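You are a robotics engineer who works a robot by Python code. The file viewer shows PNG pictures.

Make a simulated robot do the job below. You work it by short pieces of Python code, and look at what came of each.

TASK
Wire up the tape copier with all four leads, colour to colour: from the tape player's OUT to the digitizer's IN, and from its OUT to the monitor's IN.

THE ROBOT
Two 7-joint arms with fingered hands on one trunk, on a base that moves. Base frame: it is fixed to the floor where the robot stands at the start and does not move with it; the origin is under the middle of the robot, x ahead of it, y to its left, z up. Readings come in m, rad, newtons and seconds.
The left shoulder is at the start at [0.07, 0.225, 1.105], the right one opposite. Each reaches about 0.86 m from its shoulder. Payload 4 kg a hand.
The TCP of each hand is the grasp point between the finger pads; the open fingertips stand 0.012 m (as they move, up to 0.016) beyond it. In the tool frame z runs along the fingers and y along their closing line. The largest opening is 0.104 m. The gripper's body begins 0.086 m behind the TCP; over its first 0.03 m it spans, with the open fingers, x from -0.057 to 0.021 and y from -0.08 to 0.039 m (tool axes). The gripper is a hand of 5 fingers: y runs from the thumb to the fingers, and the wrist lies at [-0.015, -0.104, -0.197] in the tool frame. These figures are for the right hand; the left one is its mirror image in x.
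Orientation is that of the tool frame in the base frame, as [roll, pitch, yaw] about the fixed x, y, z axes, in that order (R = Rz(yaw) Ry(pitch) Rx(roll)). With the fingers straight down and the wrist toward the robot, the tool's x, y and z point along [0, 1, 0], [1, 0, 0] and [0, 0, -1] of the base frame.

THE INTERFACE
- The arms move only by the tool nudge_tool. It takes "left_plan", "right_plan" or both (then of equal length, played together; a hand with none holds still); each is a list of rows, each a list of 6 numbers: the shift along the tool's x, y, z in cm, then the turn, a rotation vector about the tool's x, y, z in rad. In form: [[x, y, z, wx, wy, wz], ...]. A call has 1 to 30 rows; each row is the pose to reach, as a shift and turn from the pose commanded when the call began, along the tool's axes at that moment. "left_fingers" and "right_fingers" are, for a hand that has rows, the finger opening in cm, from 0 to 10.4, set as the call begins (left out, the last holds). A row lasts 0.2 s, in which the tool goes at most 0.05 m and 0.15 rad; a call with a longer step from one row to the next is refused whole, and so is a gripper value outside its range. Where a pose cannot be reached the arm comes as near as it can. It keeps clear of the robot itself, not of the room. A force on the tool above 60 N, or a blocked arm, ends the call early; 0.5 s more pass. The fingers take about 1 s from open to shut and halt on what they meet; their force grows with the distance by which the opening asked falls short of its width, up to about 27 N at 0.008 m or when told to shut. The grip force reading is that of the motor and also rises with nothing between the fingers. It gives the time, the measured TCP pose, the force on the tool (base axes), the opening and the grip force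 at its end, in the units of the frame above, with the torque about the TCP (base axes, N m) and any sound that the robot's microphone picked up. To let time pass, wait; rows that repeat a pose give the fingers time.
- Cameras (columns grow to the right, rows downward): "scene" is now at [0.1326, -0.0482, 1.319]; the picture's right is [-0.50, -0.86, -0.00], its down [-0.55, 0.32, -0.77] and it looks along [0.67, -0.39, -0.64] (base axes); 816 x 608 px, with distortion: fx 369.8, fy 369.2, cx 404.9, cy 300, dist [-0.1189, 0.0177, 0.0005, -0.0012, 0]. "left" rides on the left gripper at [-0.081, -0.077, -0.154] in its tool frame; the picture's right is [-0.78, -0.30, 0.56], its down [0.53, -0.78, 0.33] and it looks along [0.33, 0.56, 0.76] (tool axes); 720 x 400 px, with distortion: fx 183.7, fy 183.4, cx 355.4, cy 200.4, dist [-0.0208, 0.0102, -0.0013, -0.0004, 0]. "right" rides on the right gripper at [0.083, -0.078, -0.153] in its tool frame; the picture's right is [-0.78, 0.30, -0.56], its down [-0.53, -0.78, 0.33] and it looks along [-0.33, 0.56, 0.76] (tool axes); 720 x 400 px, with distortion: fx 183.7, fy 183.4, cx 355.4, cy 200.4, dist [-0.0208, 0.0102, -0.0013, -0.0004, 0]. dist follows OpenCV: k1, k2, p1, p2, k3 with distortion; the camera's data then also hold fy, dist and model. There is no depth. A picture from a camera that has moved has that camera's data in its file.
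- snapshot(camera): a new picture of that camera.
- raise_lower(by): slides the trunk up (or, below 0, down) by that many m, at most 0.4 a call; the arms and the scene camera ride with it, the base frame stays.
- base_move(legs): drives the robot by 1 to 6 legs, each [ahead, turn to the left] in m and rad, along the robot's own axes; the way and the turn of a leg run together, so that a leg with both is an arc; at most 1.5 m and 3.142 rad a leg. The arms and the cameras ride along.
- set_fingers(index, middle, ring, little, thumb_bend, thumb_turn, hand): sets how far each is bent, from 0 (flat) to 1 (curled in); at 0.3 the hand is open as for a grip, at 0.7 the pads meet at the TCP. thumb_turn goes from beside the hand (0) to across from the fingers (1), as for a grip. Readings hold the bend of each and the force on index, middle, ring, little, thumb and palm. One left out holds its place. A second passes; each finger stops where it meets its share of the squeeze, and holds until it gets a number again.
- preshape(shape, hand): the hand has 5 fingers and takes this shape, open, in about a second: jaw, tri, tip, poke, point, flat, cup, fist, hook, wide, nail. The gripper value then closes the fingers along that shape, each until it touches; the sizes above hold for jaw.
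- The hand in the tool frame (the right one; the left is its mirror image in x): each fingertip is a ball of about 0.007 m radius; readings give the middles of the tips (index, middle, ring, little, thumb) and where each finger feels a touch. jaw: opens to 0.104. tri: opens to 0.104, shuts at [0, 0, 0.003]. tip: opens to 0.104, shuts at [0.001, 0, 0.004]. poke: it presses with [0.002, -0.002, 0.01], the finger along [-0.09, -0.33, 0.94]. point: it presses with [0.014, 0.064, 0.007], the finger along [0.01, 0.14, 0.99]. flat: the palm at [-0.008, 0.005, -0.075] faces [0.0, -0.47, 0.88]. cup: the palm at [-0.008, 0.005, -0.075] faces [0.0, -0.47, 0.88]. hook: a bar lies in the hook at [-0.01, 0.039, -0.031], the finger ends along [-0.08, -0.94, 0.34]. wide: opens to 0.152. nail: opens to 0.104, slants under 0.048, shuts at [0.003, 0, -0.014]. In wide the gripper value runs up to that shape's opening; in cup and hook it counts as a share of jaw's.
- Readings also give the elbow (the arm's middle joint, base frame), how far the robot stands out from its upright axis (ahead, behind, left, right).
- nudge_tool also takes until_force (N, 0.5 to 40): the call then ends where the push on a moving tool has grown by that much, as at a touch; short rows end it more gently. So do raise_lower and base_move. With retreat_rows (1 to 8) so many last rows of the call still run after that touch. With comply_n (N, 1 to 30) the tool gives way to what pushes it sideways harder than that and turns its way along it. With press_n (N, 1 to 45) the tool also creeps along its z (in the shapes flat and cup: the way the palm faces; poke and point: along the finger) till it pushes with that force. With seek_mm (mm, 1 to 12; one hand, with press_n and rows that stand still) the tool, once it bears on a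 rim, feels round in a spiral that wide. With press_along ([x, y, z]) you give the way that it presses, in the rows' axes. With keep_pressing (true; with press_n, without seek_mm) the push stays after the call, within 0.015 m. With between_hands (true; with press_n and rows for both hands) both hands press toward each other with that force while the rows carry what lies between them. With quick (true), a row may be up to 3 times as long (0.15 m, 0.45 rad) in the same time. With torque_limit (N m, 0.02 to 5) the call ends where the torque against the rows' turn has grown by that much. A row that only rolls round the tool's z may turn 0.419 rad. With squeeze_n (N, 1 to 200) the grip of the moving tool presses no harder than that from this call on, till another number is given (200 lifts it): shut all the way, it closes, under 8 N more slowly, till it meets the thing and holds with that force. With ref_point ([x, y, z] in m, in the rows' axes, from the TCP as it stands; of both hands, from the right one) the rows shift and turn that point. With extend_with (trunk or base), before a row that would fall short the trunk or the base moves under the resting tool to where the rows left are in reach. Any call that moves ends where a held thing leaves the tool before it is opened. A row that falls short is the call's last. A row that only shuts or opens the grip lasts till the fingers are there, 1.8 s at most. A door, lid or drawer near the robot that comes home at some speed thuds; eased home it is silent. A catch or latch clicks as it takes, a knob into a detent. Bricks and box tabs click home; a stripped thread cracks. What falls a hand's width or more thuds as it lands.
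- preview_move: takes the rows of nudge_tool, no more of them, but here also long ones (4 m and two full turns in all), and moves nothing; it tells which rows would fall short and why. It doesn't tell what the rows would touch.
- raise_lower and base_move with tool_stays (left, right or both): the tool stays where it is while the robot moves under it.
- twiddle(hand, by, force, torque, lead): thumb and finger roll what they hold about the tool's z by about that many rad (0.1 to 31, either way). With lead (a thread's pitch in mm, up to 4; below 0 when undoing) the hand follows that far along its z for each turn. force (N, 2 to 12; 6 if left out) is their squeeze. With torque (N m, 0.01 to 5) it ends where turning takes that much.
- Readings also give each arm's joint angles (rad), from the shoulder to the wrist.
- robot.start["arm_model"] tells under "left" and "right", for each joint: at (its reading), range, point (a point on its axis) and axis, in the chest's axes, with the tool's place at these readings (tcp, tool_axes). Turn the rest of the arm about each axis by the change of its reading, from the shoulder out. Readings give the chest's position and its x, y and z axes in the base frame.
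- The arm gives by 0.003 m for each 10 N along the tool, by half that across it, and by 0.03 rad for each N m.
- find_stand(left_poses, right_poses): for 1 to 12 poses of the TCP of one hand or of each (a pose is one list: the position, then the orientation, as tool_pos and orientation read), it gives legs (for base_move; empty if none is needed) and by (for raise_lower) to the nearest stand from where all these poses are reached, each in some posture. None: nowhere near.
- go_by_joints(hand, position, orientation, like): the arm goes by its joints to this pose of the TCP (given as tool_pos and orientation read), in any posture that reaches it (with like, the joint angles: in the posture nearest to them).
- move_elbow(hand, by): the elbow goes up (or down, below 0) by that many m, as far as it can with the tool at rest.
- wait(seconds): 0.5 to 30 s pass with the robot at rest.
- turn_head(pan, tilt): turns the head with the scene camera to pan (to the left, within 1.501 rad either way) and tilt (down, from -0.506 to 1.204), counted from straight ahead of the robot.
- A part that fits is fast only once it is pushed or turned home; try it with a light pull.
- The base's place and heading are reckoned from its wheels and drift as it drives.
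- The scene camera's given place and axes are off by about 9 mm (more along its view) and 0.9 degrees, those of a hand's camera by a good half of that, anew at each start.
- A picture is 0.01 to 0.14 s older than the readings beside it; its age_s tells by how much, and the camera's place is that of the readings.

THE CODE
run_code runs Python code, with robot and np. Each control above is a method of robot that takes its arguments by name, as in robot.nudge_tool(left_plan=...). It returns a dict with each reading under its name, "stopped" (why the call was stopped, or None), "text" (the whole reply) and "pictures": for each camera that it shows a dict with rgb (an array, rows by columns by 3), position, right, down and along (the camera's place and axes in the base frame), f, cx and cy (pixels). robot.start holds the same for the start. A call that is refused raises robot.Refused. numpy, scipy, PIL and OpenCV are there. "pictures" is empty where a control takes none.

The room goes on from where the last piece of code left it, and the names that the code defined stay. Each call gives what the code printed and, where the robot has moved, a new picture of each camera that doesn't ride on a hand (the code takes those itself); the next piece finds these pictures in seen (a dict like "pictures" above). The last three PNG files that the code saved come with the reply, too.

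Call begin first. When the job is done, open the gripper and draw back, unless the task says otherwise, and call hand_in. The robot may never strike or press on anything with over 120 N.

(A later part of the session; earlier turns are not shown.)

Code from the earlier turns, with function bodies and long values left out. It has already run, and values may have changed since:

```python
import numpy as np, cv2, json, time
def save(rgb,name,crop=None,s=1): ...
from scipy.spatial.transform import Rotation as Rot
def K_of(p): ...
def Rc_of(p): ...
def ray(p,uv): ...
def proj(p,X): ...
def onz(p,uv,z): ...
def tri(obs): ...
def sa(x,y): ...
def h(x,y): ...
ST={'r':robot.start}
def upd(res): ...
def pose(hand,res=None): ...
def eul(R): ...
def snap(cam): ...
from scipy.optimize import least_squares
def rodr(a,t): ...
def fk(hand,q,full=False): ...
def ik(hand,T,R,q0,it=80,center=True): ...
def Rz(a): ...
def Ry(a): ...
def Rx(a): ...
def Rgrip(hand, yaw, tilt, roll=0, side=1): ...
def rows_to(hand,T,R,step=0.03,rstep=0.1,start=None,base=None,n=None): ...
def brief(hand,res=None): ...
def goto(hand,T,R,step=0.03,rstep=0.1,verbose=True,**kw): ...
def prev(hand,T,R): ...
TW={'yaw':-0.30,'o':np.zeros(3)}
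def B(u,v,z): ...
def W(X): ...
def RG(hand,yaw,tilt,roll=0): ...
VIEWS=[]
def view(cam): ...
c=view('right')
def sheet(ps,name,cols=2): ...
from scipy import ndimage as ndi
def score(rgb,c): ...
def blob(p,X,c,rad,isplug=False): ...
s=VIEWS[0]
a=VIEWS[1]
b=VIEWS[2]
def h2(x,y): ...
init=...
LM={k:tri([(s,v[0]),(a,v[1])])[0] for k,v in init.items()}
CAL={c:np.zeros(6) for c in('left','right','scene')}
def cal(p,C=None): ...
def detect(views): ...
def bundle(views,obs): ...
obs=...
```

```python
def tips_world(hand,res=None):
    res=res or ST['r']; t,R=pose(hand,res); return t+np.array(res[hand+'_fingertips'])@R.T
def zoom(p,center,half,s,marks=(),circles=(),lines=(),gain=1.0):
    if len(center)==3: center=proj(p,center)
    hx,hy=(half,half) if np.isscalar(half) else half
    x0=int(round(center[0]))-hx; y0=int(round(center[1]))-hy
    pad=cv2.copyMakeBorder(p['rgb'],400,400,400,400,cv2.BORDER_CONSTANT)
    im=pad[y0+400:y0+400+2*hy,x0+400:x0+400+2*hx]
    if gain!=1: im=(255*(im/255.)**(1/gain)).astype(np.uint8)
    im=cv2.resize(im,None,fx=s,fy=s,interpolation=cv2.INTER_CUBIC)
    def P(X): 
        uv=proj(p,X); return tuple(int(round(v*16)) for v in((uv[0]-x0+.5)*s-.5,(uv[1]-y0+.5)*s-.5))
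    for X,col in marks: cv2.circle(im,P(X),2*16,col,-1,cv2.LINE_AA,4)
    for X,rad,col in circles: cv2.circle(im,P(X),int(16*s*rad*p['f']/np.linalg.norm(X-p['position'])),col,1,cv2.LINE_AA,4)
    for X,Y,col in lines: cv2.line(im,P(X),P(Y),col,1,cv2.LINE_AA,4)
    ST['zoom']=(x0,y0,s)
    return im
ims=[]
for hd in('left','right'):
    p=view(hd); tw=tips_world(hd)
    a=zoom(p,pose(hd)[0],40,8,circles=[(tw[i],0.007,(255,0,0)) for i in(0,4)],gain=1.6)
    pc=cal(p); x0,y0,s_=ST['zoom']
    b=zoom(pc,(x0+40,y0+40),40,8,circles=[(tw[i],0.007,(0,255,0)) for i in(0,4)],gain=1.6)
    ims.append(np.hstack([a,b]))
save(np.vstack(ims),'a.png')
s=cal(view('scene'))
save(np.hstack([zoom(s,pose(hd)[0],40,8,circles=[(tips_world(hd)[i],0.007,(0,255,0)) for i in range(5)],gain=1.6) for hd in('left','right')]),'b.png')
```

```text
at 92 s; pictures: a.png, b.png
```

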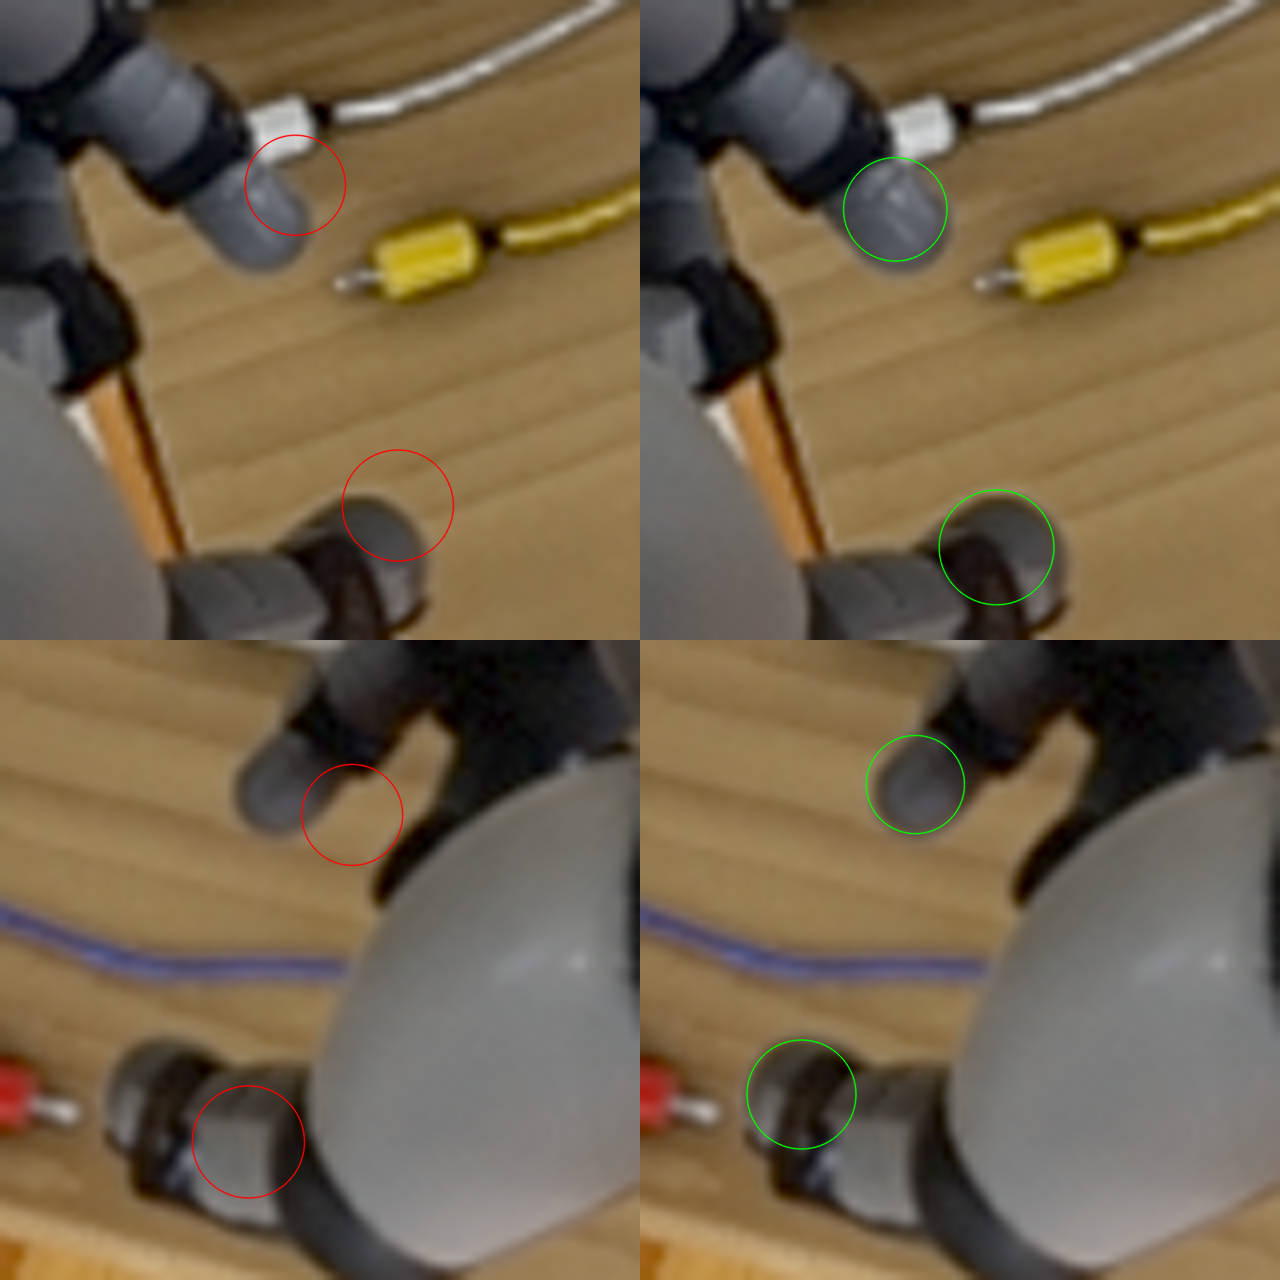

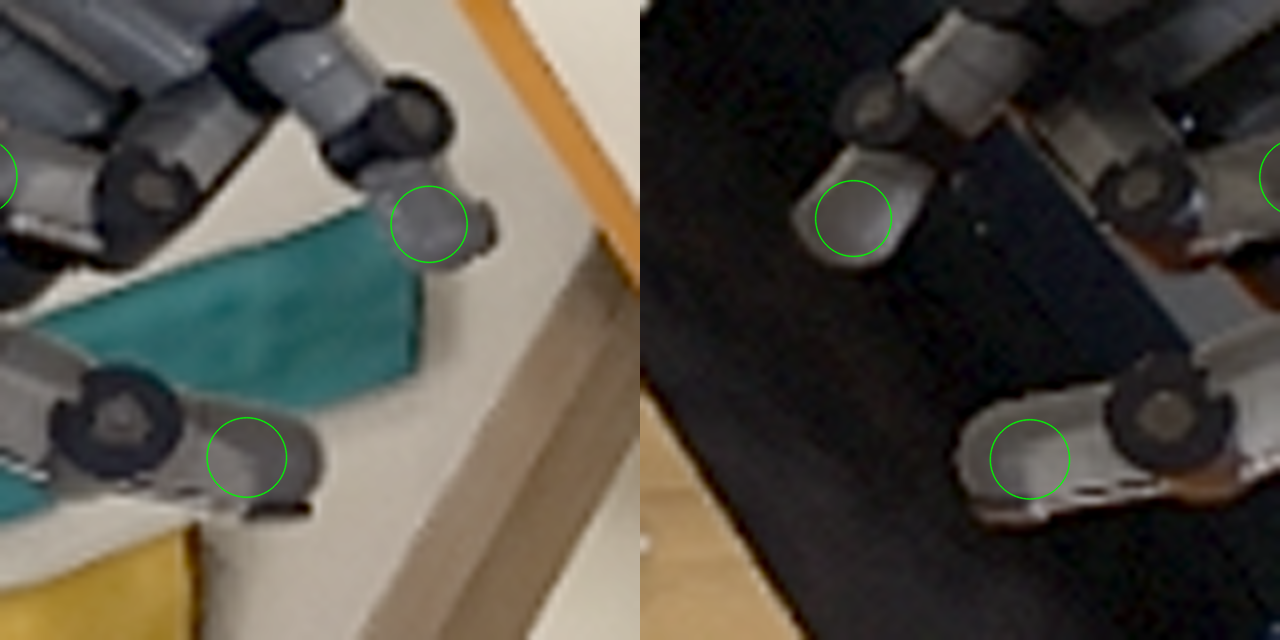

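```python
TW['yaw']=-0.258
for k in LM: print(k,W(LM[k]))
def box_lines(c,Rm,L,Wd,H,col=(0,255,0),pin=0.012):
    cs=[c+Rm@np.array([sx*L/2,sy*Wd/2,sz*H/2]) for sx in(-1,1) for sy in(-1,1) for sz in(-1,1)]
    out=[(cs[i],cs[j],col) for i in range(8) for j in range(i+1,8) if bin(i^j).count('1')==1]
    if pin: out.append((c+Rm[:,0]*L/2,c+Rm[:,0]*(L/2+pin),(255,0,255)))
    return out
def best_views(k,n,views=None):
    c=[(ar,i) for i,kk,uv,ar in obs if kk==k]; c.sort(reverse=True); return [i for _,i in c[:n]]
rows=[]
for k,yaw in(('PLb',np.pi/2+0.1),('PLr',np.pi/2)):
    r1=[];r2=[]
    for i in best_views(k,4):
        p=cal(VIEWS[i]); r1.append(zoom(p,LM[k],30,6,gain=1.4)); r2.append(zoom(p,LM[k],30,6,gain=1.4,lines=box_lines(LM[k],Rz(TW['yaw']+yaw),0.028,0.015,0.015)))
    rows+= [np.hstack(r1),np.hstack(r2)]
save(np.vstack(rows),'a.png')
rows=[]
for k in('tIw','mIb','dIw','dOb'):
    rows.append(np.hstack([zoom(cal(VIEWS[i]),LM[k],(30,20),6,gain=1.4,marks=[(LM[k],(0,255,0))]) for i in best_views(k,4)]))
save(np.vstack(rows),'b.png')
```

```text
tIy [0.8321 0.1232 0.8231]
tIw [0.8324 0.0913 0.8227]
tIr [0.8325 0.0596 0.8224]
tOy [ 0.8318 -0.0167  0.8237]
tOw [ 0.8316 -0.0488  0.8237]
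tOr [ 0.8317 -0.0807  0.8235]
dIy [ 0.8319 -0.1754  0.8236]
dIw [ 0.8322 -0.2075  0.8232]
dIr [ 0.8322 -0.2395  0.8233]
dOb [ 0.8324 -0.3304  0.8234]
mOb [ 0.7847 -0.5059  0.8244]
PLw [0.7692 0.1822 0.7901]
PLy [0.7146 0.1517 0.7885]
PLb [ 0.6502 -0.1079  0.7872]
PLr [0.6097 0.081  0.7877]
mIb [ 0.7857 -0.4471  0.8229]
PRw [ 0.7732 -0.2889  0.7883]
PRy [ 0.7    -0.3191  0.7871]
PRb [ 0.691  -0.5774  0.7878]
PRr [ 0.6147 -0.3906  0.7869]
at 92 s; pictures: a.png, b.png
```

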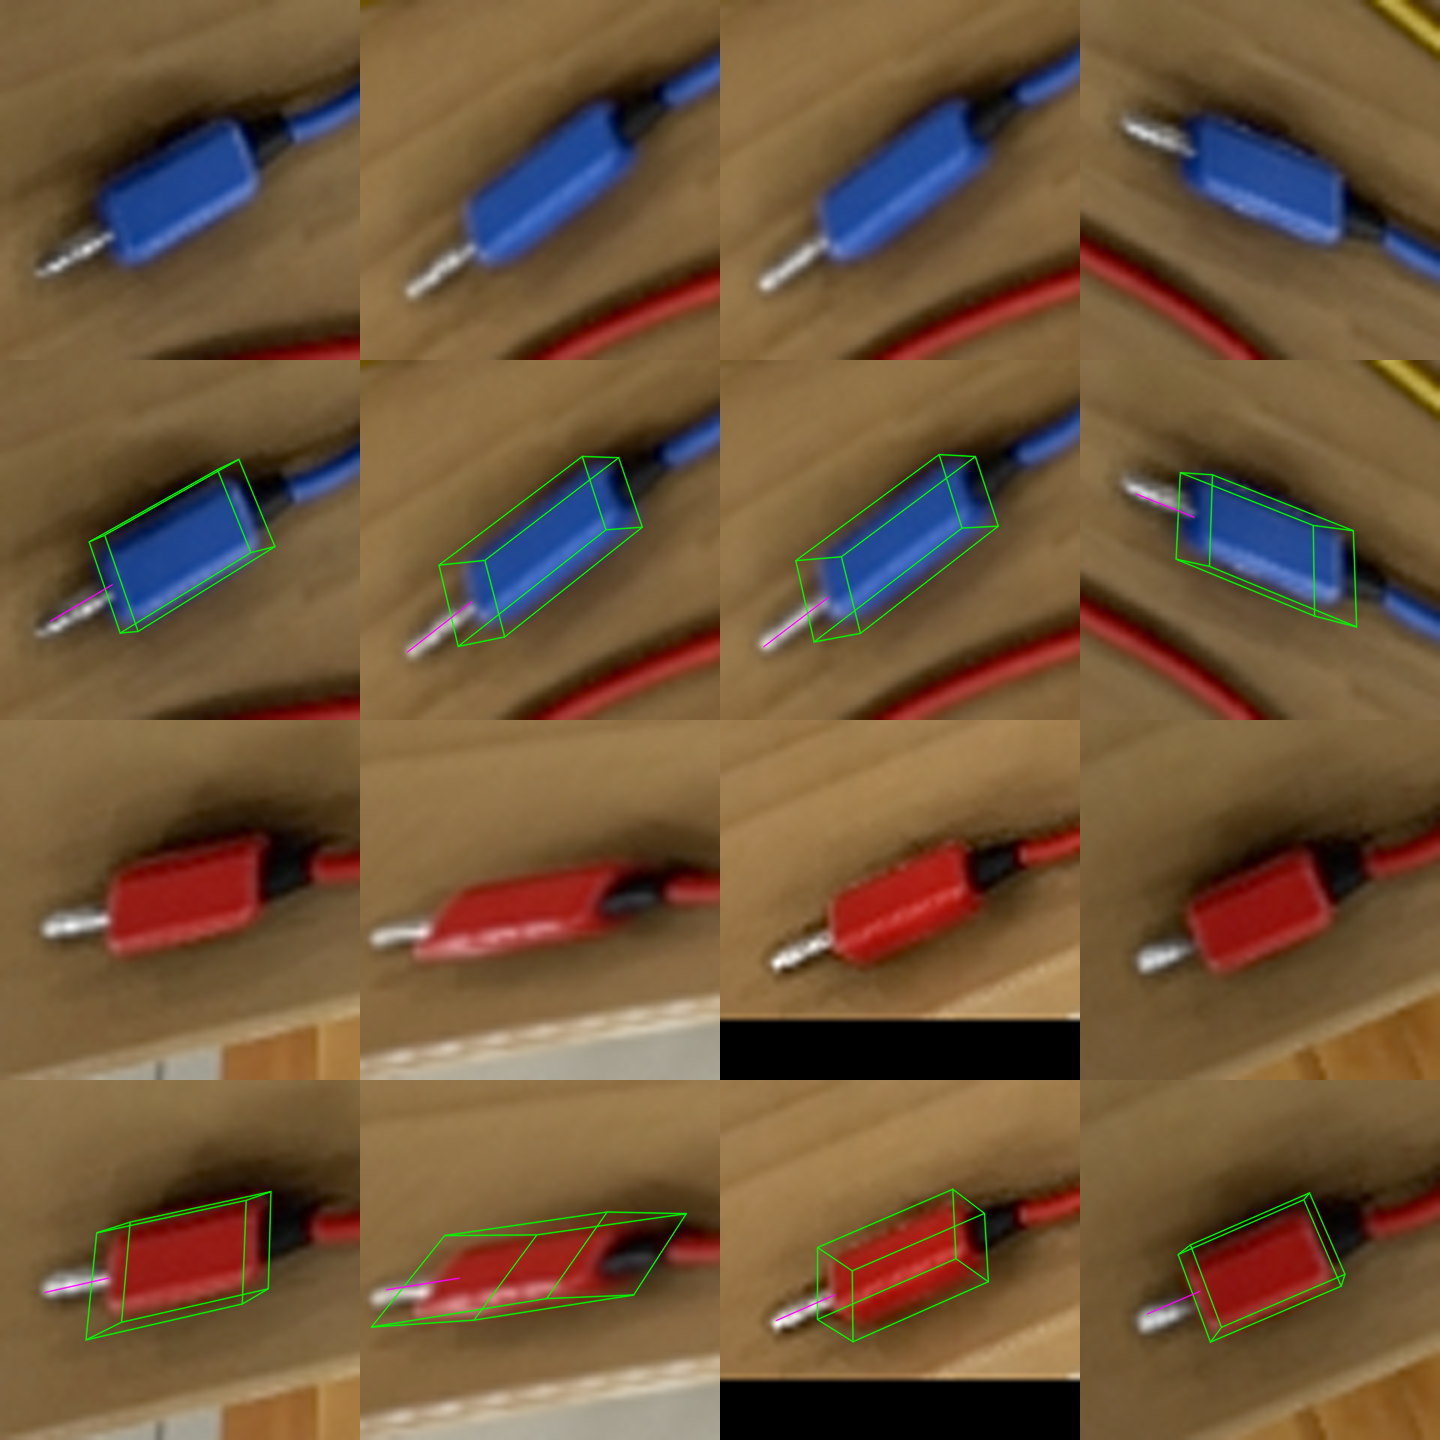

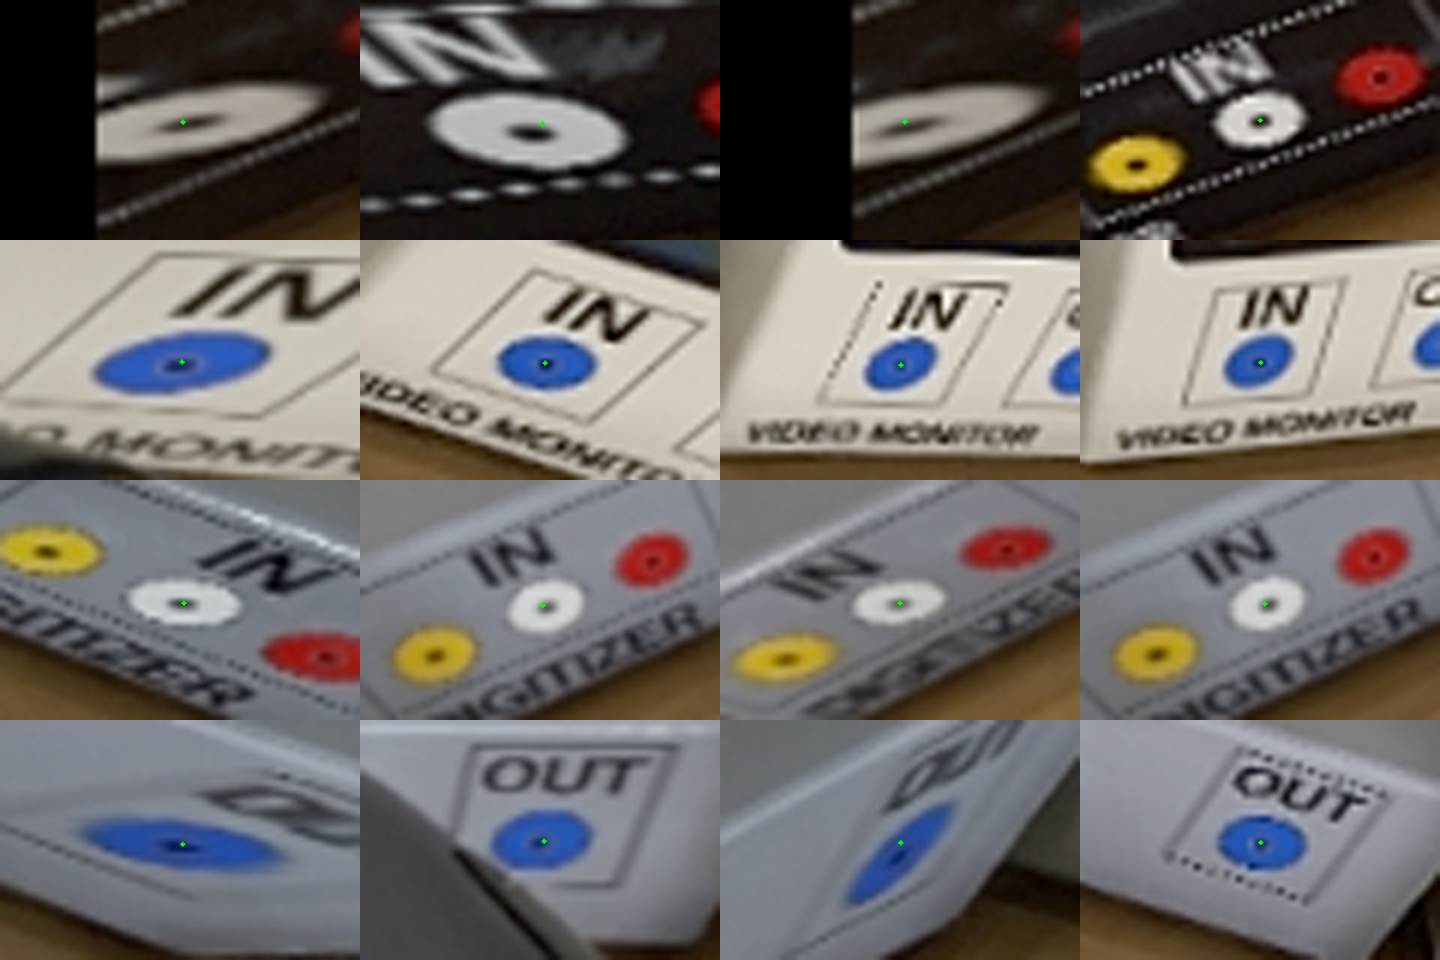

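```python
qn=np.array([0.4,0.5,-0.2,1.8,0.0,-1.2,1.2])
def path_ik(hand,poses,q0):
    q=q0; out=[]
    for i,(T,R) in enumerate(poses):
        q,err,mg=ik(hand,T,R,q,it=60 if i==0 else 30); out.append((q,err,mg))
    return out
t0=time.time()
for dz in(-0.25,-0.35):
  for (x,y) in [(0.5,-0.15),(0.5,-0.3),(0.6,-0.15),(0.6,-0.3)]:
    for yaw,roll in [(0,0),(0,0.5),(0.5,0),(0.5,0.5)]:
        q,err,mg=ik('right',np.array([x,y,dz]),Rgrip('right',yaw,0.65,roll),qn)
        P=fk('right',q,True)[2]
        print(dz,x,y,yaw,roll,'err %.3f mg %.2f'%(err,mg),q.round(2),'elb',P[3].round(2),'wr',P[5].round(2))
print(time.time()-t0)
```

```text
-0.25 0.5 -0.15 0 0 err 0.000 mg 0.12 [ 0.19 -0.28 -0.44  2.06 -1.08 -1.83  1.67] elb [ 0.15 -0.12 -0.31] wr [ 0.37 -0.05 -0.1 ]
-0.25 0.5 -0.15 0 0.5 err 0.000 mg 0.05 [ 0.24 -0.25 -0.21  2.22 -0.56 -1.96  1.79] elb [ 0.17 -0.14 -0.3 ] wr [ 0.37 -0.13 -0.07]
-0.25 0.5 -0.15 0.5 0 err 0.000 mg 0.23 [ 0.13 -0.06 -0.36  2.29 -0.57 -1.68  1.37] elb [ 0.13 -0.2  -0.32] wr [ 0.33 -0.12 -0.1 ]
-0.25 0.5 -0.15 0.5 0.5 err 0.000 mg 0.27 [ 0.58  0.71 -0.67  2.24  0.58 -1.72  2.35] elb [ 0.23 -0.43 -0.21] wr [ 0.37 -0.19 -0.07]
-0.25 0.5 -0.3 0 0 err 0.000 mg 0.28 [ 0.18 -0.11 -0.04  2.23 -0.77 -1.7   1.43] elb [ 0.15 -0.19 -0.32] wr [ 0.37 -0.2  -0.1 ]
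-0.25 0.5 -0.3 0 0.5 err 0.000 mg 0.05 [ 0.29 -0.05  0.23  2.25 -0.23 -1.96  1.54] elb [ 0.18 -0.21 -0.31] wr [ 0.37 -0.28 -0.07]
-0.25 0.5 -0.3 0.5 0 err 0.000 mg 0.18 [ 0.07  0.32  0.02  2.34 -0.05 -1.61  1.36] elb [ 0.11 -0.33 -0.31] wr [ 0.33 -0.27 -0.1 ]
-0.25 0.5 -0.3 0.5 0.5 err 0.000 mg 0.35 [ 0.26  1.11 -0.28  2.17  0.89 -1.36  2.1 ] elb [ 0.13 -0.52 -0.14] wr [ 0.37 -0.34 -0.07]
-0.25 0.6 -0.15 0 0 err 0.000 mg 0.17 [ 0.47 -0.23 -0.35  1.72 -0.91 -1.79  1.79] elb [ 0.23 -0.14 -0.28] wr [ 0.47 -0.05 -0.1 ]
-0.25 0.6 -0.15 0 0.5 err 0.000 mg 0.14 [ 0.49 -0.16 -0.17  1.86 -0.4  -1.87  1.93] elb [ 0.24 -0.17 -0.28] wr [ 0.47 -0.13 -0.07]
-0.25 0.6 -0.15 0.5 0 err 0.000 mg 0.38 [ 0.4   0.02 -0.35  1.95 -0.41 -1.62  1.49] elb [ 0.22 -0.22 -0.3 ] wr [ 0.43 -0.12 -0.1 ]
-0.25 0.6 -0.15 0.5 0.5 err 0.000 mg 0.41 [ 0.76  0.59 -0.7   1.87  0.6  -1.59  2.19] elb [ 0.27 -0.4  -0.19] wr [ 0.47 -0.19 -0.07]
-0.25 0.6 -0.3 0 0 err 0.000 mg 0.33 [ 0.42 -0.07 -0.04  1.87 -0.72 -1.64  1.54] elb [ 0.22 -0.2  -0.29] wr [ 0.47 -0.2  -0.1 ]
-0.25 0.6 -0.3 0 0.5 err 0.000 mg 0.18 [ 0.5   0.01  0.16  1.89 -0.22 -1.83  1.65] elb [ 0.24 -0.23 -0.28] wr [ 0.47 -0.28 -0.07]
-0.25 0.6 -0.3 0.5 0 err 0.000 mg 0.49 [ 0.34  0.32 -0.08  1.99 -0.05 -1.52  1.39] elb [ 0.19 -0.33 -0.29] wr [ 0.43 -0.27 -0.1 ]
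-0.25 0.6 -0.3 0.5 0.5 err 0.000 mg 0.68 [ 0.7   0.96 -0.62  1.81  0.9  -1.33  1.99] elb [ 0.21 -0.49 -0.14] wr [ 0.47 -0.34 -0.07]
-0.35 0.5 -0.15 0 0 err 0.000 mg 0.22 [ 0.05 -0.18 -0.45  1.91 -0.99 -1.66  1.94] elb [ 0.11 -0.16 -0.32] wr [ 0.37 -0.05 -0.2 ]
-0.35 0.5 -0.15 0 0.5 err 0.000 mg 0.30 [ 0.05 -0.1  -0.26  2.09 -0.43 -1.69  2.02] elb [ 0.11 -0.19 -0.33] wr [ 0.37 -0.13 -0.17]
-0.35 0.5 -0.15 0.5 0 err 0.000 mg 0.40 [-0.03  0.08 -0.41  2.12 -0.55 -1.41  1.63] elb [ 0.08 -0.24 -0.33] wr [ 0.33 -0.12 -0.2 ]
-0.35 0.5 -0.15 0.5 0.5 err 0.000 mg 0.40 [ 0.12  0.29 -0.3   2.11  0.16 -1.59  1.85] elb [ 0.13 -0.31 -0.31] wr [ 0.37 -0.19 -0.17]
-0.35 0.5 -0.3 0 0 err 0.000 mg 0.40 [-0.01 -0.   -0.1   2.07 -0.71 -1.49  1.73] elb [ 0.09 -0.22 -0.33] wr [ 0.37 -0.2  -0.2 ]
-0.35 0.5 -0.3 0 0.5 err 0.000 mg 0.37 [ 0.03  0.12  0.11  2.12 -0.07 -1.63  1.82] elb [ 0.1  -0.27 -0.33] wr [ 0.37 -0.28 -0.17]
-0.35 0.5 -0.3 0.5 0 err 0.000 mg 0.35 [-0.13  0.29 -0.01  2.16 -0.15 -1.25  1.45] elb [ 0.05 -0.32 -0.32] wr [ 0.33 -0.27 -0.2 ]
-0.35 0.5 -0.3 0.5 0.5 err 0.000 mg 0.47 [ 0.    0.74 -0.09  2.04  0.6  -1.32  1.82] elb [ 0.09 -0.45 -0.24] wr [ 0.37 -0.34 -0.17]
-0.35 0.6 -0.15 0 0 err 0.000 mg 0.25 [ 0.35 -0.15 -0.39  1.57 -0.85 -1.63  2.02] elb [ 0.2  -0.17 -0.3 ] wr [ 0.47 -0.05 -0.2 ]
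-0.35 0.6 -0.15 0 0.5 err 0.000 mg 0.33 [ 0.34 -0.07 -0.23  1.74 -0.33 -1.62  2.08] elb [ 0.2 -0.2 -0.3] wr [ 0.47 -0.13 -0.17]
-0.35 0.6 -0.15 0.5 0 err 0.000 mg 0.50 [ 0.26  0.09 -0.41  1.8  -0.43 -1.38  1.68] elb [ 0.17 -0.25 -0.31] wr [ 0.43 -0.12 -0.2 ]
-0.35 0.6 -0.15 0.5 0.5 err 0.000 mg 0.53 [ 0.41  0.3  -0.38  1.75  0.25 -1.48  1.86] elb [ 0.21 -0.31 -0.28] wr [ 0.47 -0.19 -0.17]
-0.35 0.6 -0.3 0 0 err 0.000 mg 0.41 [ 0.28  0.01 -0.1   1.72 -0.67 -1.46  1.79] elb [ 0.18 -0.23 -0.31] wr [ 0.47 -0.2  -0.2 ]
-0.35 0.6 -0.3 0 0.5 err 0.000 mg 0.45 [ 0.31  0.11  0.07  1.77 -0.1  -1.56  1.83] elb [ 0.19 -0.26 -0.31] wr [ 0.47 -0.28 -0.17]
-0.35 0.6 -0.3 0.5 0 err 0.000 mg 0.67 [ 0.18  0.29 -0.1   1.84 -0.13 -1.22  1.47] elb [ 0.15 -0.32 -0.31] wr [ 0.43 -0.27 -0.2 ]
-0.35 0.6 -0.3 0.5 0.5 err 0.000 mg 0.71 [ 0.37  0.67 -0.29  1.69  0.61 -1.29  1.74] elb [ 0.18 -0.42 -0.24] wr [ 0.47 -0.34 -0.17]
1.571410894393921
at 92 s; pictures: none, as the robot has not moved
```

```python
TILT=0.65
def rel(stand,Xw,Rw):
    u,v,th,zc=stand; Rs=Rz(th)
    return Rs.T@(np.array(Xw)-np.array([u,v,zc])),Rs.T@Rw
def stand_margin(hand,stand,poses,verbose=False):
    m=[]
    for X,yaw,roll in poses:
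        T,R=rel(stand,X,Rgrip(hand,yaw,TILT,roll)); q,err,mg=ik(hand,T,R,qn,it=40)
        m.append(mg-10*err)
        if verbose: print(np.round(X,3),'mg %.2f err %.3f'%(mg,err),q.round(2),'elb',(Rz(stand[2])@fk(hand,q,True)[2][3]+[stand[0],stand[1],stand[3]]).round(2))
    return min(m)
PL=[(W(LM['PRw']),-1.57,0),(W(LM['PRr']),-1.57,0),(W(LM['dIy']),0,0),(W(LM['dIr']),0,0)]
PR=[(W(LM['PLw']),1.57,0),(W(LM['PLr']),1.57,0),(W(LM['tOy']),0,0),(W(LM['tOr']),0,0)]
for hand,P,vs,ths in(('left',PL,(-0.35,-0.45,-0.55),(0,0.25,0.5)),('right',PR,(0.15,0.25,0.35),(0,-0.25,-0.5))):
    res_=[]
    for u in(0.2,0.27):
        for v in vs:
            for th in ths:
                for zc in(1.18,1.26):
                    res_.append((round(stand_margin(hand,(u,v,th,zc),P),2),u,v,th,zc))
    res_.sort(reverse=True); print(hand,[tuple(map(float,r_)) for r_ in res_[:14]])
    stand_margin(hand,res_[0][1:],P,True)
print(W(np.r_[ST['r']['robot x, y, heading'][:2],0]))
```

```text
left [(0.45, 0.27, -0.55, 0.0, 1.26), (0.44, 0.2, -0.55, 0.0, 1.26), (0.4, 0.27, -0.55, 0.25, 1.26), (0.4, 0.2, -0.55, 0.0, 1.18), (0.38, 0.2, -0.55, 0.25, 1.18), (0.36, 0.27, -0.55, 0.25, 1.18), (0.36, 0.2, -0.55, 0.25, 1.26), (0.35, 0.27, -0.45, 0.0, 1.26), (0.35, 0.2, -0.45, 0.0, 1.26), (0.33, 0.2, -0.45, 0.0, 1.18), (0.31, 0.27, -0.55, 0.5, 1.18), (0.3, 0.27, -0.55, 0.5, 1.26), (0.28, 0.27, -0.45, 0.25, 1.26), (0.26, 0.27, -0.45, 0.25, 1.18)]
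[ 0.773 -0.289  0.788] mg 0.99 err 0.000 [ 0.13  0.85 -0.52  1.52  1.45 -0.5   0.12] elb [ 0.39 -0.08  1.04]
[ 0.615 -0.391  0.787] mg 0.49 err 0.000 [-0.34  0.87 -0.5   2.03  0.46 -0.38  0.97] elb [ 0.28 -0.08  1.05]
[ 0.832 -0.175  0.824] mg 0.51 err 0.000 [ 0.1   0.1   0.03  1.65 -0.59 -1.18  1.85] elb [ 0.39 -0.29  0.94]
[ 0.832 -0.239  0.823] mg 0.45 err 0.000 [ 0.1   0.04 -0.1   1.65 -0.69 -1.27  1.95] elb [ 0.39 -0.31  0.93]
right [(0.5, 0.27, 0.35, 0.0, 1.26), (0.5, 0.2, 0.35, 0.0, 1.26), (0.5, 0.2, 0.35, 0.0, 1.18), (0.46, 0.27, 0.35, -0.25, 1.26), (0.45, 0.27, 0.35, -0.25, 1.18), (0.44, 0.2, 0.35, -0.25, 1.18), (0.42, 0.2, 0.35, -0.25, 1.26), (0.4, 0.27, 0.25, 0.0, 1.26), (0.4, 0.2, 0.25, 0.0, 1.26), (0.39, 0.2, 0.25, 0.0, 1.18), (0.38, 0.27, 0.35, 0.0, 1.18), (0.38, 0.27, 0.35, -0.5, 1.18), (0.36, 0.27, 0.35, -0.5, 1.26), (0.35, 0.27, 0.25, -0.25, 1.26)]
[0.769 0.182 0.79 ] mg 0.86 err 0.000 [ 0.16  0.73 -0.62  1.65  0.95 -0.51  0.58] elb [ 0.4  -0.09  1.01]
[0.61  0.081 0.788] mg 0.61 err 0.000 [-0.34  1.24 -0.6   1.9   1.02 -0.    0.67] elb [ 0.32 -0.18  1.14]
[ 0.832 -0.017  0.824] mg 0.50 err 0.000 [ 0.1   0.1   0.02  1.65 -0.6  -1.2   1.86] elb [0.39 0.09 0.94]
[ 0.832 -0.081  0.823] mg 0.56 err 0.000 [ 0.11  0.16  0.15  1.61 -0.49 -1.1   1.75] elb [0.4  0.07 0.94]
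[ 0.2    -0.1053  0.    ]
at 92 s; pictures: none, as the robot has not moved
```

```python
s=cal(VIEWS[-1])
for nm,uv,z in [('pianoleg',(590,527),0),('tablelegFR',(555,533),0),('tablelegFL',(303,543),0),('stool leg',(690,540),0),('white leg',(218,530),0),('tFL',(177,438),.7815),('tFR',(710,419),.7815),('door',(295,465),0)]:
    print(nm,W(onz(s,uv,z)))
def chest(res=None):
    res=res or ST['r']; return np.array(res['chest position']),np.array(res['chest axes']).T
def q_for(hand,T,R,q0=None):
    c,Rc=chest(); return ik(hand,Rc.T@(np.array(T)-c),Rc.T@R,qn if q0 is None else q0)
res=upd(robot.raise_lower(by=0.15)); print(res['chest position'],res['stopped'])
for hd,sg in(('left',1),('right',-1)):
    c,Rc=chest()
    T=c+Rc@np.array([0.40,sg*0.25,-0.22]); R=Rc@Rgrip(hd,-sg*1.2,TILT)
    q,err,mg=q_for(hd,T,R); print(q,err,mg)
    try:
        res=upd(robot.go_by_joints(hand=hd,position=T.tolist(),orientation=eul(R).tolist(),like=q.tolist())); brief(hd)
    except robot.Refused as e: print('refused',e)
print(res['text'])
```

```text
pianoleg [ 0.6172 -0.7246  0.    ]
tablelegFR [ 0.6102 -0.6019  0.    ]
tablelegFL [0.6136 0.2008 0.    ]
stool leg [ 0.5362 -1.0573 -0.    ]
white leg [0.6461 0.4867 0.    ]
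tFL [0.5874 0.2328 0.7815]
tFR [ 0.5843 -0.625   0.7815]
door [0.8701 0.2658 0.    ]
[0.1641, -0.1521, 1.2571] None
[-0.3666  0.8731  0.3364  2.5133  0.829  -1.1792  1.198 ] 0.02368935231246571 0.0
refused it found no way there; nothing moved
[-0.3671  0.8715  0.3378  2.5133  0.8306 -1.1792  1.1952] 0.02300317682546375 0.0
refused it found no way there; nothing moved
clock: 94.8
left_tool_pos: [0.6462, 0.0604, 1.148]
left_orientation: [3.137, 0.603, 1.266]
left_contact_force: [0.8, -0.3, -1.0]
left_torque: [-0.01, 0.0, -0.02]
left_opening: 0.0322
left_finger_force: 0.1
left_shape: tip
left_bend: [0.58, 0.93, 0.95, 0.96, 0.58, 1.0]
left_finger forces: [0.0, 0.0, 0.0, 0.0, 0.0, 0.1]
left_fingertips: [[-0.0001, 0.0232, 0.0046], [0.0085, -0.0046, -0.0476], [0.0245, -0.0076, -0.0549], [0.0373, -0.0079, -0.0618], [0.0, -0.0243, 0.0025]]
left_joint angles: [1.07, 1.89, -1.025, 2.162, 2.114, -0.752, 0.335]
left_elbow: [0.3174, 0.3699, 1.3069]
right_tool_pos: [0.4404, -0.6075, 1.1501]
right_orientation: [-3.139, -0.598, 1.262]
right_contact_force: [-0.4, -0.3, 0.4]
right_torque: [0.02, 0.03, 0.01]
right_opening: 0.0307
right_finger_force: 0.0
right_shape: tip
right_bend: [0.57, 0.93, 0.95, 0.96, 0.58, 1.0]
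right_finger forces: [0.0, 0.0, 0.0, 0.0, 0.1, 0.0]
right_fingertips: [[0.0003, 0.0238, 0.0044], [-0.0081, -0.0036, -0.0468], [-0.0248, -0.0069, -0.0553], [-0.0375, -0.0081, -0.0622], [0.0001, -0.0241, 0.003]]
right_joint angles: [0.75, 2.033, -0.838, 2.154, 2.358, -0.625, 0.136]
right_elbow: [0.0012, -0.6518, 1.3622]
trunk travel left (down, up): [-0.752, 0.188]
robot x, y, heading: [0.1665, -0.1528, -0.293]
stands out: [0.451, 0.27, 0.611, 0.595]
chest position: [0.1641, -0.1521, 1.2571]
chest axes: [[0.9581, -0.2864, -0.0003], [0.2864, 0.9581, 0.0], [0.0002, -0.0001, 1.0]]
head pan, tilt: [-0.002, 0.752]
at 95 s; pictures: scene
```

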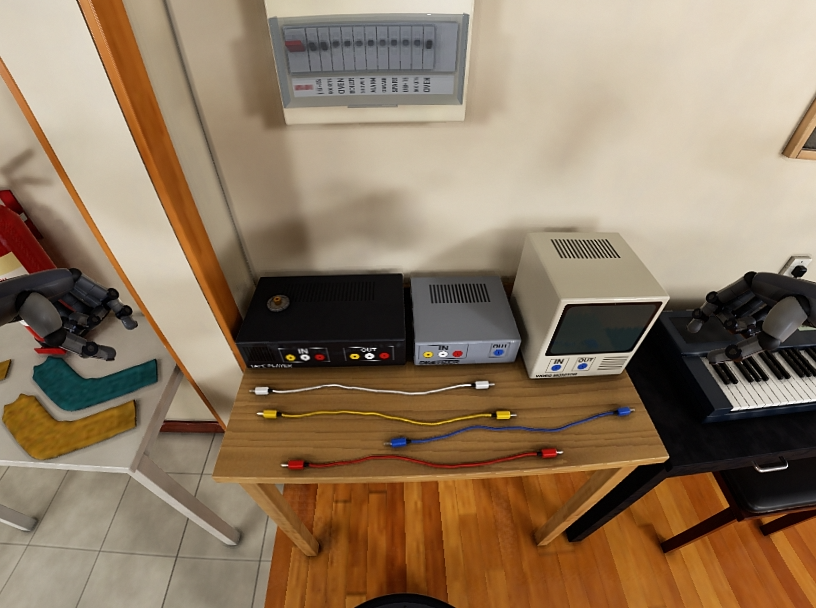

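```python
res=upd(robot.base_move(legs=[[-0.17,0]])); print(res['stopped'])
for hd,sg in(('left',1),('right',-1)):
    c,Rc=chest()
    T=c+Rc@np.array([0.46,sg*0.25,-0.27]); R=Rc@Rgrip(hd,-sg*1.0,TILT)
    q,err,mg=q_for(hd,T,R); print(q,err,mg)
    try:
        res=upd(robot.go_by_joints(hand=hd,position=T.tolist(),orientation=eul(R).tolist(),like=q.tolist())); brief(hd)
    except robot.Refused as e: print('refused',e)
print(res['stands out'])
```

```text
None
[-0.1419  0.8438 -0.0548  2.3882  0.4444 -1.1717  1.46  ] 2.862312977529278e-16 0.12503446611756397
left pos [0.5099, 0.0058, 0.9837] F [0.1, 0.3, 0.7] open 0.0322 ff [0.0, 0.1, 0.0, 0.1, 0.1, 0.1] q [-0.136, 0.831, -0.054, 2.381, 0.443, -1.176, 1.452] elb [0.1881, 0.329, 1.0321] stopped None
[-0.1432  0.8432 -0.0529  2.3875  0.4457 -1.1706  1.4582] 5.018929671857204e-16 0.12573392204693823
right pos [0.3664, -0.4736, 0.9847] F [0.2, 0.7, -0.2] open 0.0307 ff [0.0, 0.0, 0.1, 0.1, 0.1, 0.0] q [-0.141, 0.827, -0.049, 2.388, 0.442, -1.18, 1.447] elb [-0.0791, -0.5658, 1.029] stopped None
[0.498, 0.27, 0.547, 0.547]
at 102 s; pictures: scene
```

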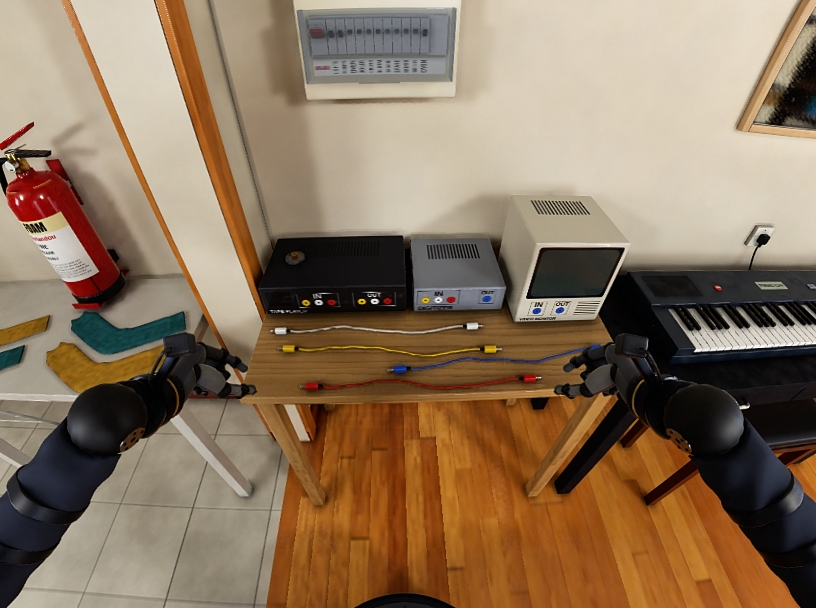

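```python
LW={k:W(v) for k,v in LM.items()}
for k in LW:
    if k[0]!='P': LW[k][2]=0.8235
ZT=0.7815
def base_w():
    c,Rc=chest(); w=W(c); return w[0],w[1],np.arctan2(Rc[1,0],Rc[0,0])-TW['yaw']
def wrap(a): return (a+np.pi)%(2*np.pi)-np.pi
def drive(u,v,th,back=0.1):
    u0,v0,t0=base_w(); legs=[]
    ui=u-back*np.cos(th); vi=v-back*np.sin(th)
    if u0>ui+0.01:
        d=(u0-ui)/np.cos(t0); legs.append([-d,0]); u0-=d*np.cos(t0); v0-=d*np.sin(t0)
    a=np.arctan2(vi-v0,ui-u0); d=np.hypot(vi-v0,ui-u0)
    legs+=[[0,wrap(a-t0)],[d,0],[0,wrap(th-a)],[back,0]]
    legs=[[float(x) for x in l_] for l_ in legs]
    res=upd(robot.base_move(legs=legs)); print(np.round(legs,3).tolist(),res['stopped'],np.round(base_w(),3)); ST['stand']=ST.get('stand',1)+1
FREE={k for k in LW if k[0]!='P'}
def relocalize(p,keys=None,verbose=True):
    keys=keys or sorted(FREE); q=cal(p)
    for it in range(3):
        ob=[(k,blob(q,B(*LW[k]),k[-1],0.0095)) for k in keys]; ob=[(k,o[0]) for k,o in ob if o is not None]
        Xw=np.array([LW[k] for k,_ in ob]); uv=np.array([o for _,o in ob])
        def f(x): return (proj(q,Xw@Rz(x[2]).T+np.array([x[0],x[1],TW['o'][2]]))-uv).ravel()
        so=least_squares(f,[TW['o'][0],TW['o'][1],TW['yaw']],loss='cauchy',f_scale=0.5,x_scale=0.01)
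        old=B(0.83,-0.2,0); TW['o']=np.array([so.x[0],so.x[1],TW['o'][2]]); TW['yaw']=so.x[2]
        if verbose: print(len(ob),'shift',((B(0.83,-0.2,0)-old)*1000).round(1),'yaw',round(TW['yaw'],4),'res',np.abs(so.fun).mean().round(2),np.abs(so.fun).max().round(2))
def overlay(p,name,keys=None,center=None,half=(200,110),s=3.5):
    q=cal(p); save(zoom(q,B(0.75,-0.2,0.8) if center is None else center,half,s,marks=[(B(*LW[k]),(0,255,0)) for k in(keys or LW)]),name)
drive(0.2,-0.48,0)
upd(robot.turn_head(pan=0.4,tilt=0.8)); upd(robot.wait(seconds=0.5))
s=view('scene'); overlay(s,'a.png')
```

```text
[[0.0, -1.339], [0.389, 0.0], [0.0, 1.37], [0.1, 0.0]] None [ 0.212 -0.48   0.012]
at 114 s; pictures: scene, a.png
```

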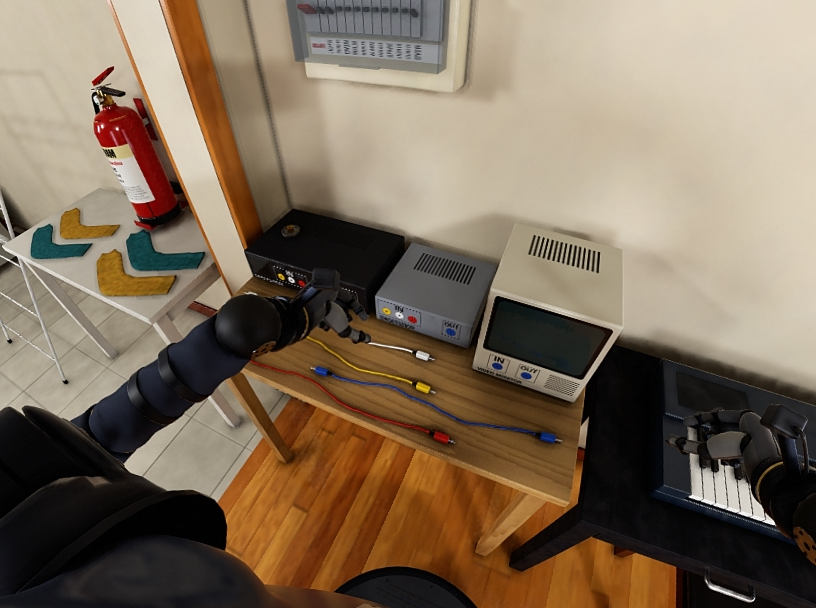

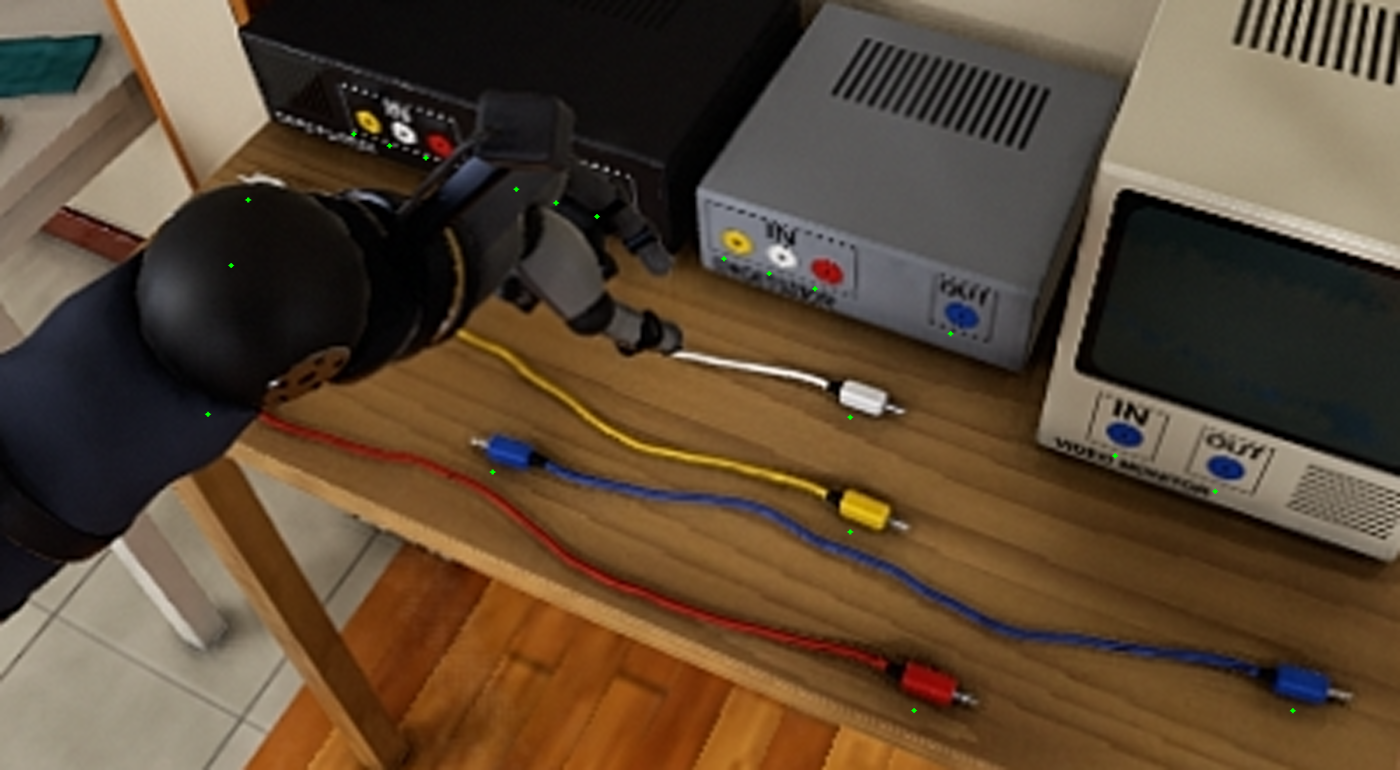

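```python
relocalize(s,keys=['tIy','tIw','tIr','dIy','dIw','dIr','dOb','mIb','mOb','PRw','PRy','PRr','PRb','PLb'])
def settle(t=0.5): return upd(robot.wait(seconds=t))
def gow(hand,X,yaw,tilt=TILT,roll=0,**kw): return goto(hand,B(*X),RG(hand,yaw,tilt,roll),**kw)
gow('left',(0.72,-0.29,0.90),-1.57); brief('left')
gow('left',(0.765,-0.289,0.85),-1.57); settle(); brief('left')
p=view('left'); s=view('scene')
k='PRw'
ims=[]
for q in(cal(p),cal(s)):
    o=blob(q,B(*LW[k]),'w',0.012,True); print(o, None if o is None else W(onz(q,o[0],0.788)))
    ims.append(zoom(q,B(*LW[k]),40,8,gain=1.3,lines=box_lines(B(*LW[k]),Rz(TW['yaw']-1.57),0.026,0.014,0.012,pin=0.014)))
save(np.hstack(ims),'a.png'); save(p['rgb'],'b.png',s=2)
```

```text
14 shift [15.2 -5.6  0. ] yaw -0.2556 res 0.12 0.58
14 shift [ 0. -0.  0.] yaw -0.2556 res 0.11 0.56
14 shift [0. 0. 0.] yaw -0.2556 res 0.11 0.56
left err mm [0.6 0.7 0.2] rad [-0.002 -0.004 -0.005] F [0.5, -0.3, 0.2] stopped None
left pos [0.6369, -0.4707, 0.8998] F [0.5, -0.3, 0.2] open 0.0322 ff [0.1, 0.0, 0.0, 0.0, 0.0, 0.0] q [0.251, 0.81, -0.478, 1.859, 0.99, -0.794, 0.7] elb [0.3384, -0.1104, 1.0308] stopped None
left err mm [ 0.8 -0.8  1.5] rad [ 0.    -0.002  0.007] F [0.5, -0.2, 0.9] stopped None
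left pos [0.6801, -0.4795, 0.8487] F [-0.2, -0.2, 0.6] open 0.0322 ff [0.1, 0.1, 0.0, 0.0, 0.0, 0.0] q [0.351, 0.696, -0.553, 1.578, 1.084, -0.712, 0.48] elb [0.3594, -0.1446, 1.0203] stopped None
(array([348.2401, 252.5524]), np.float64(233.0)) [ 0.773  -0.2868  0.788 ]
(array([423.926 , 356.0241]), np.float64(50.8125)) [ 0.7733 -0.2934  0.788 ]
at 117 s; pictures: scene, a.png, b.png
```

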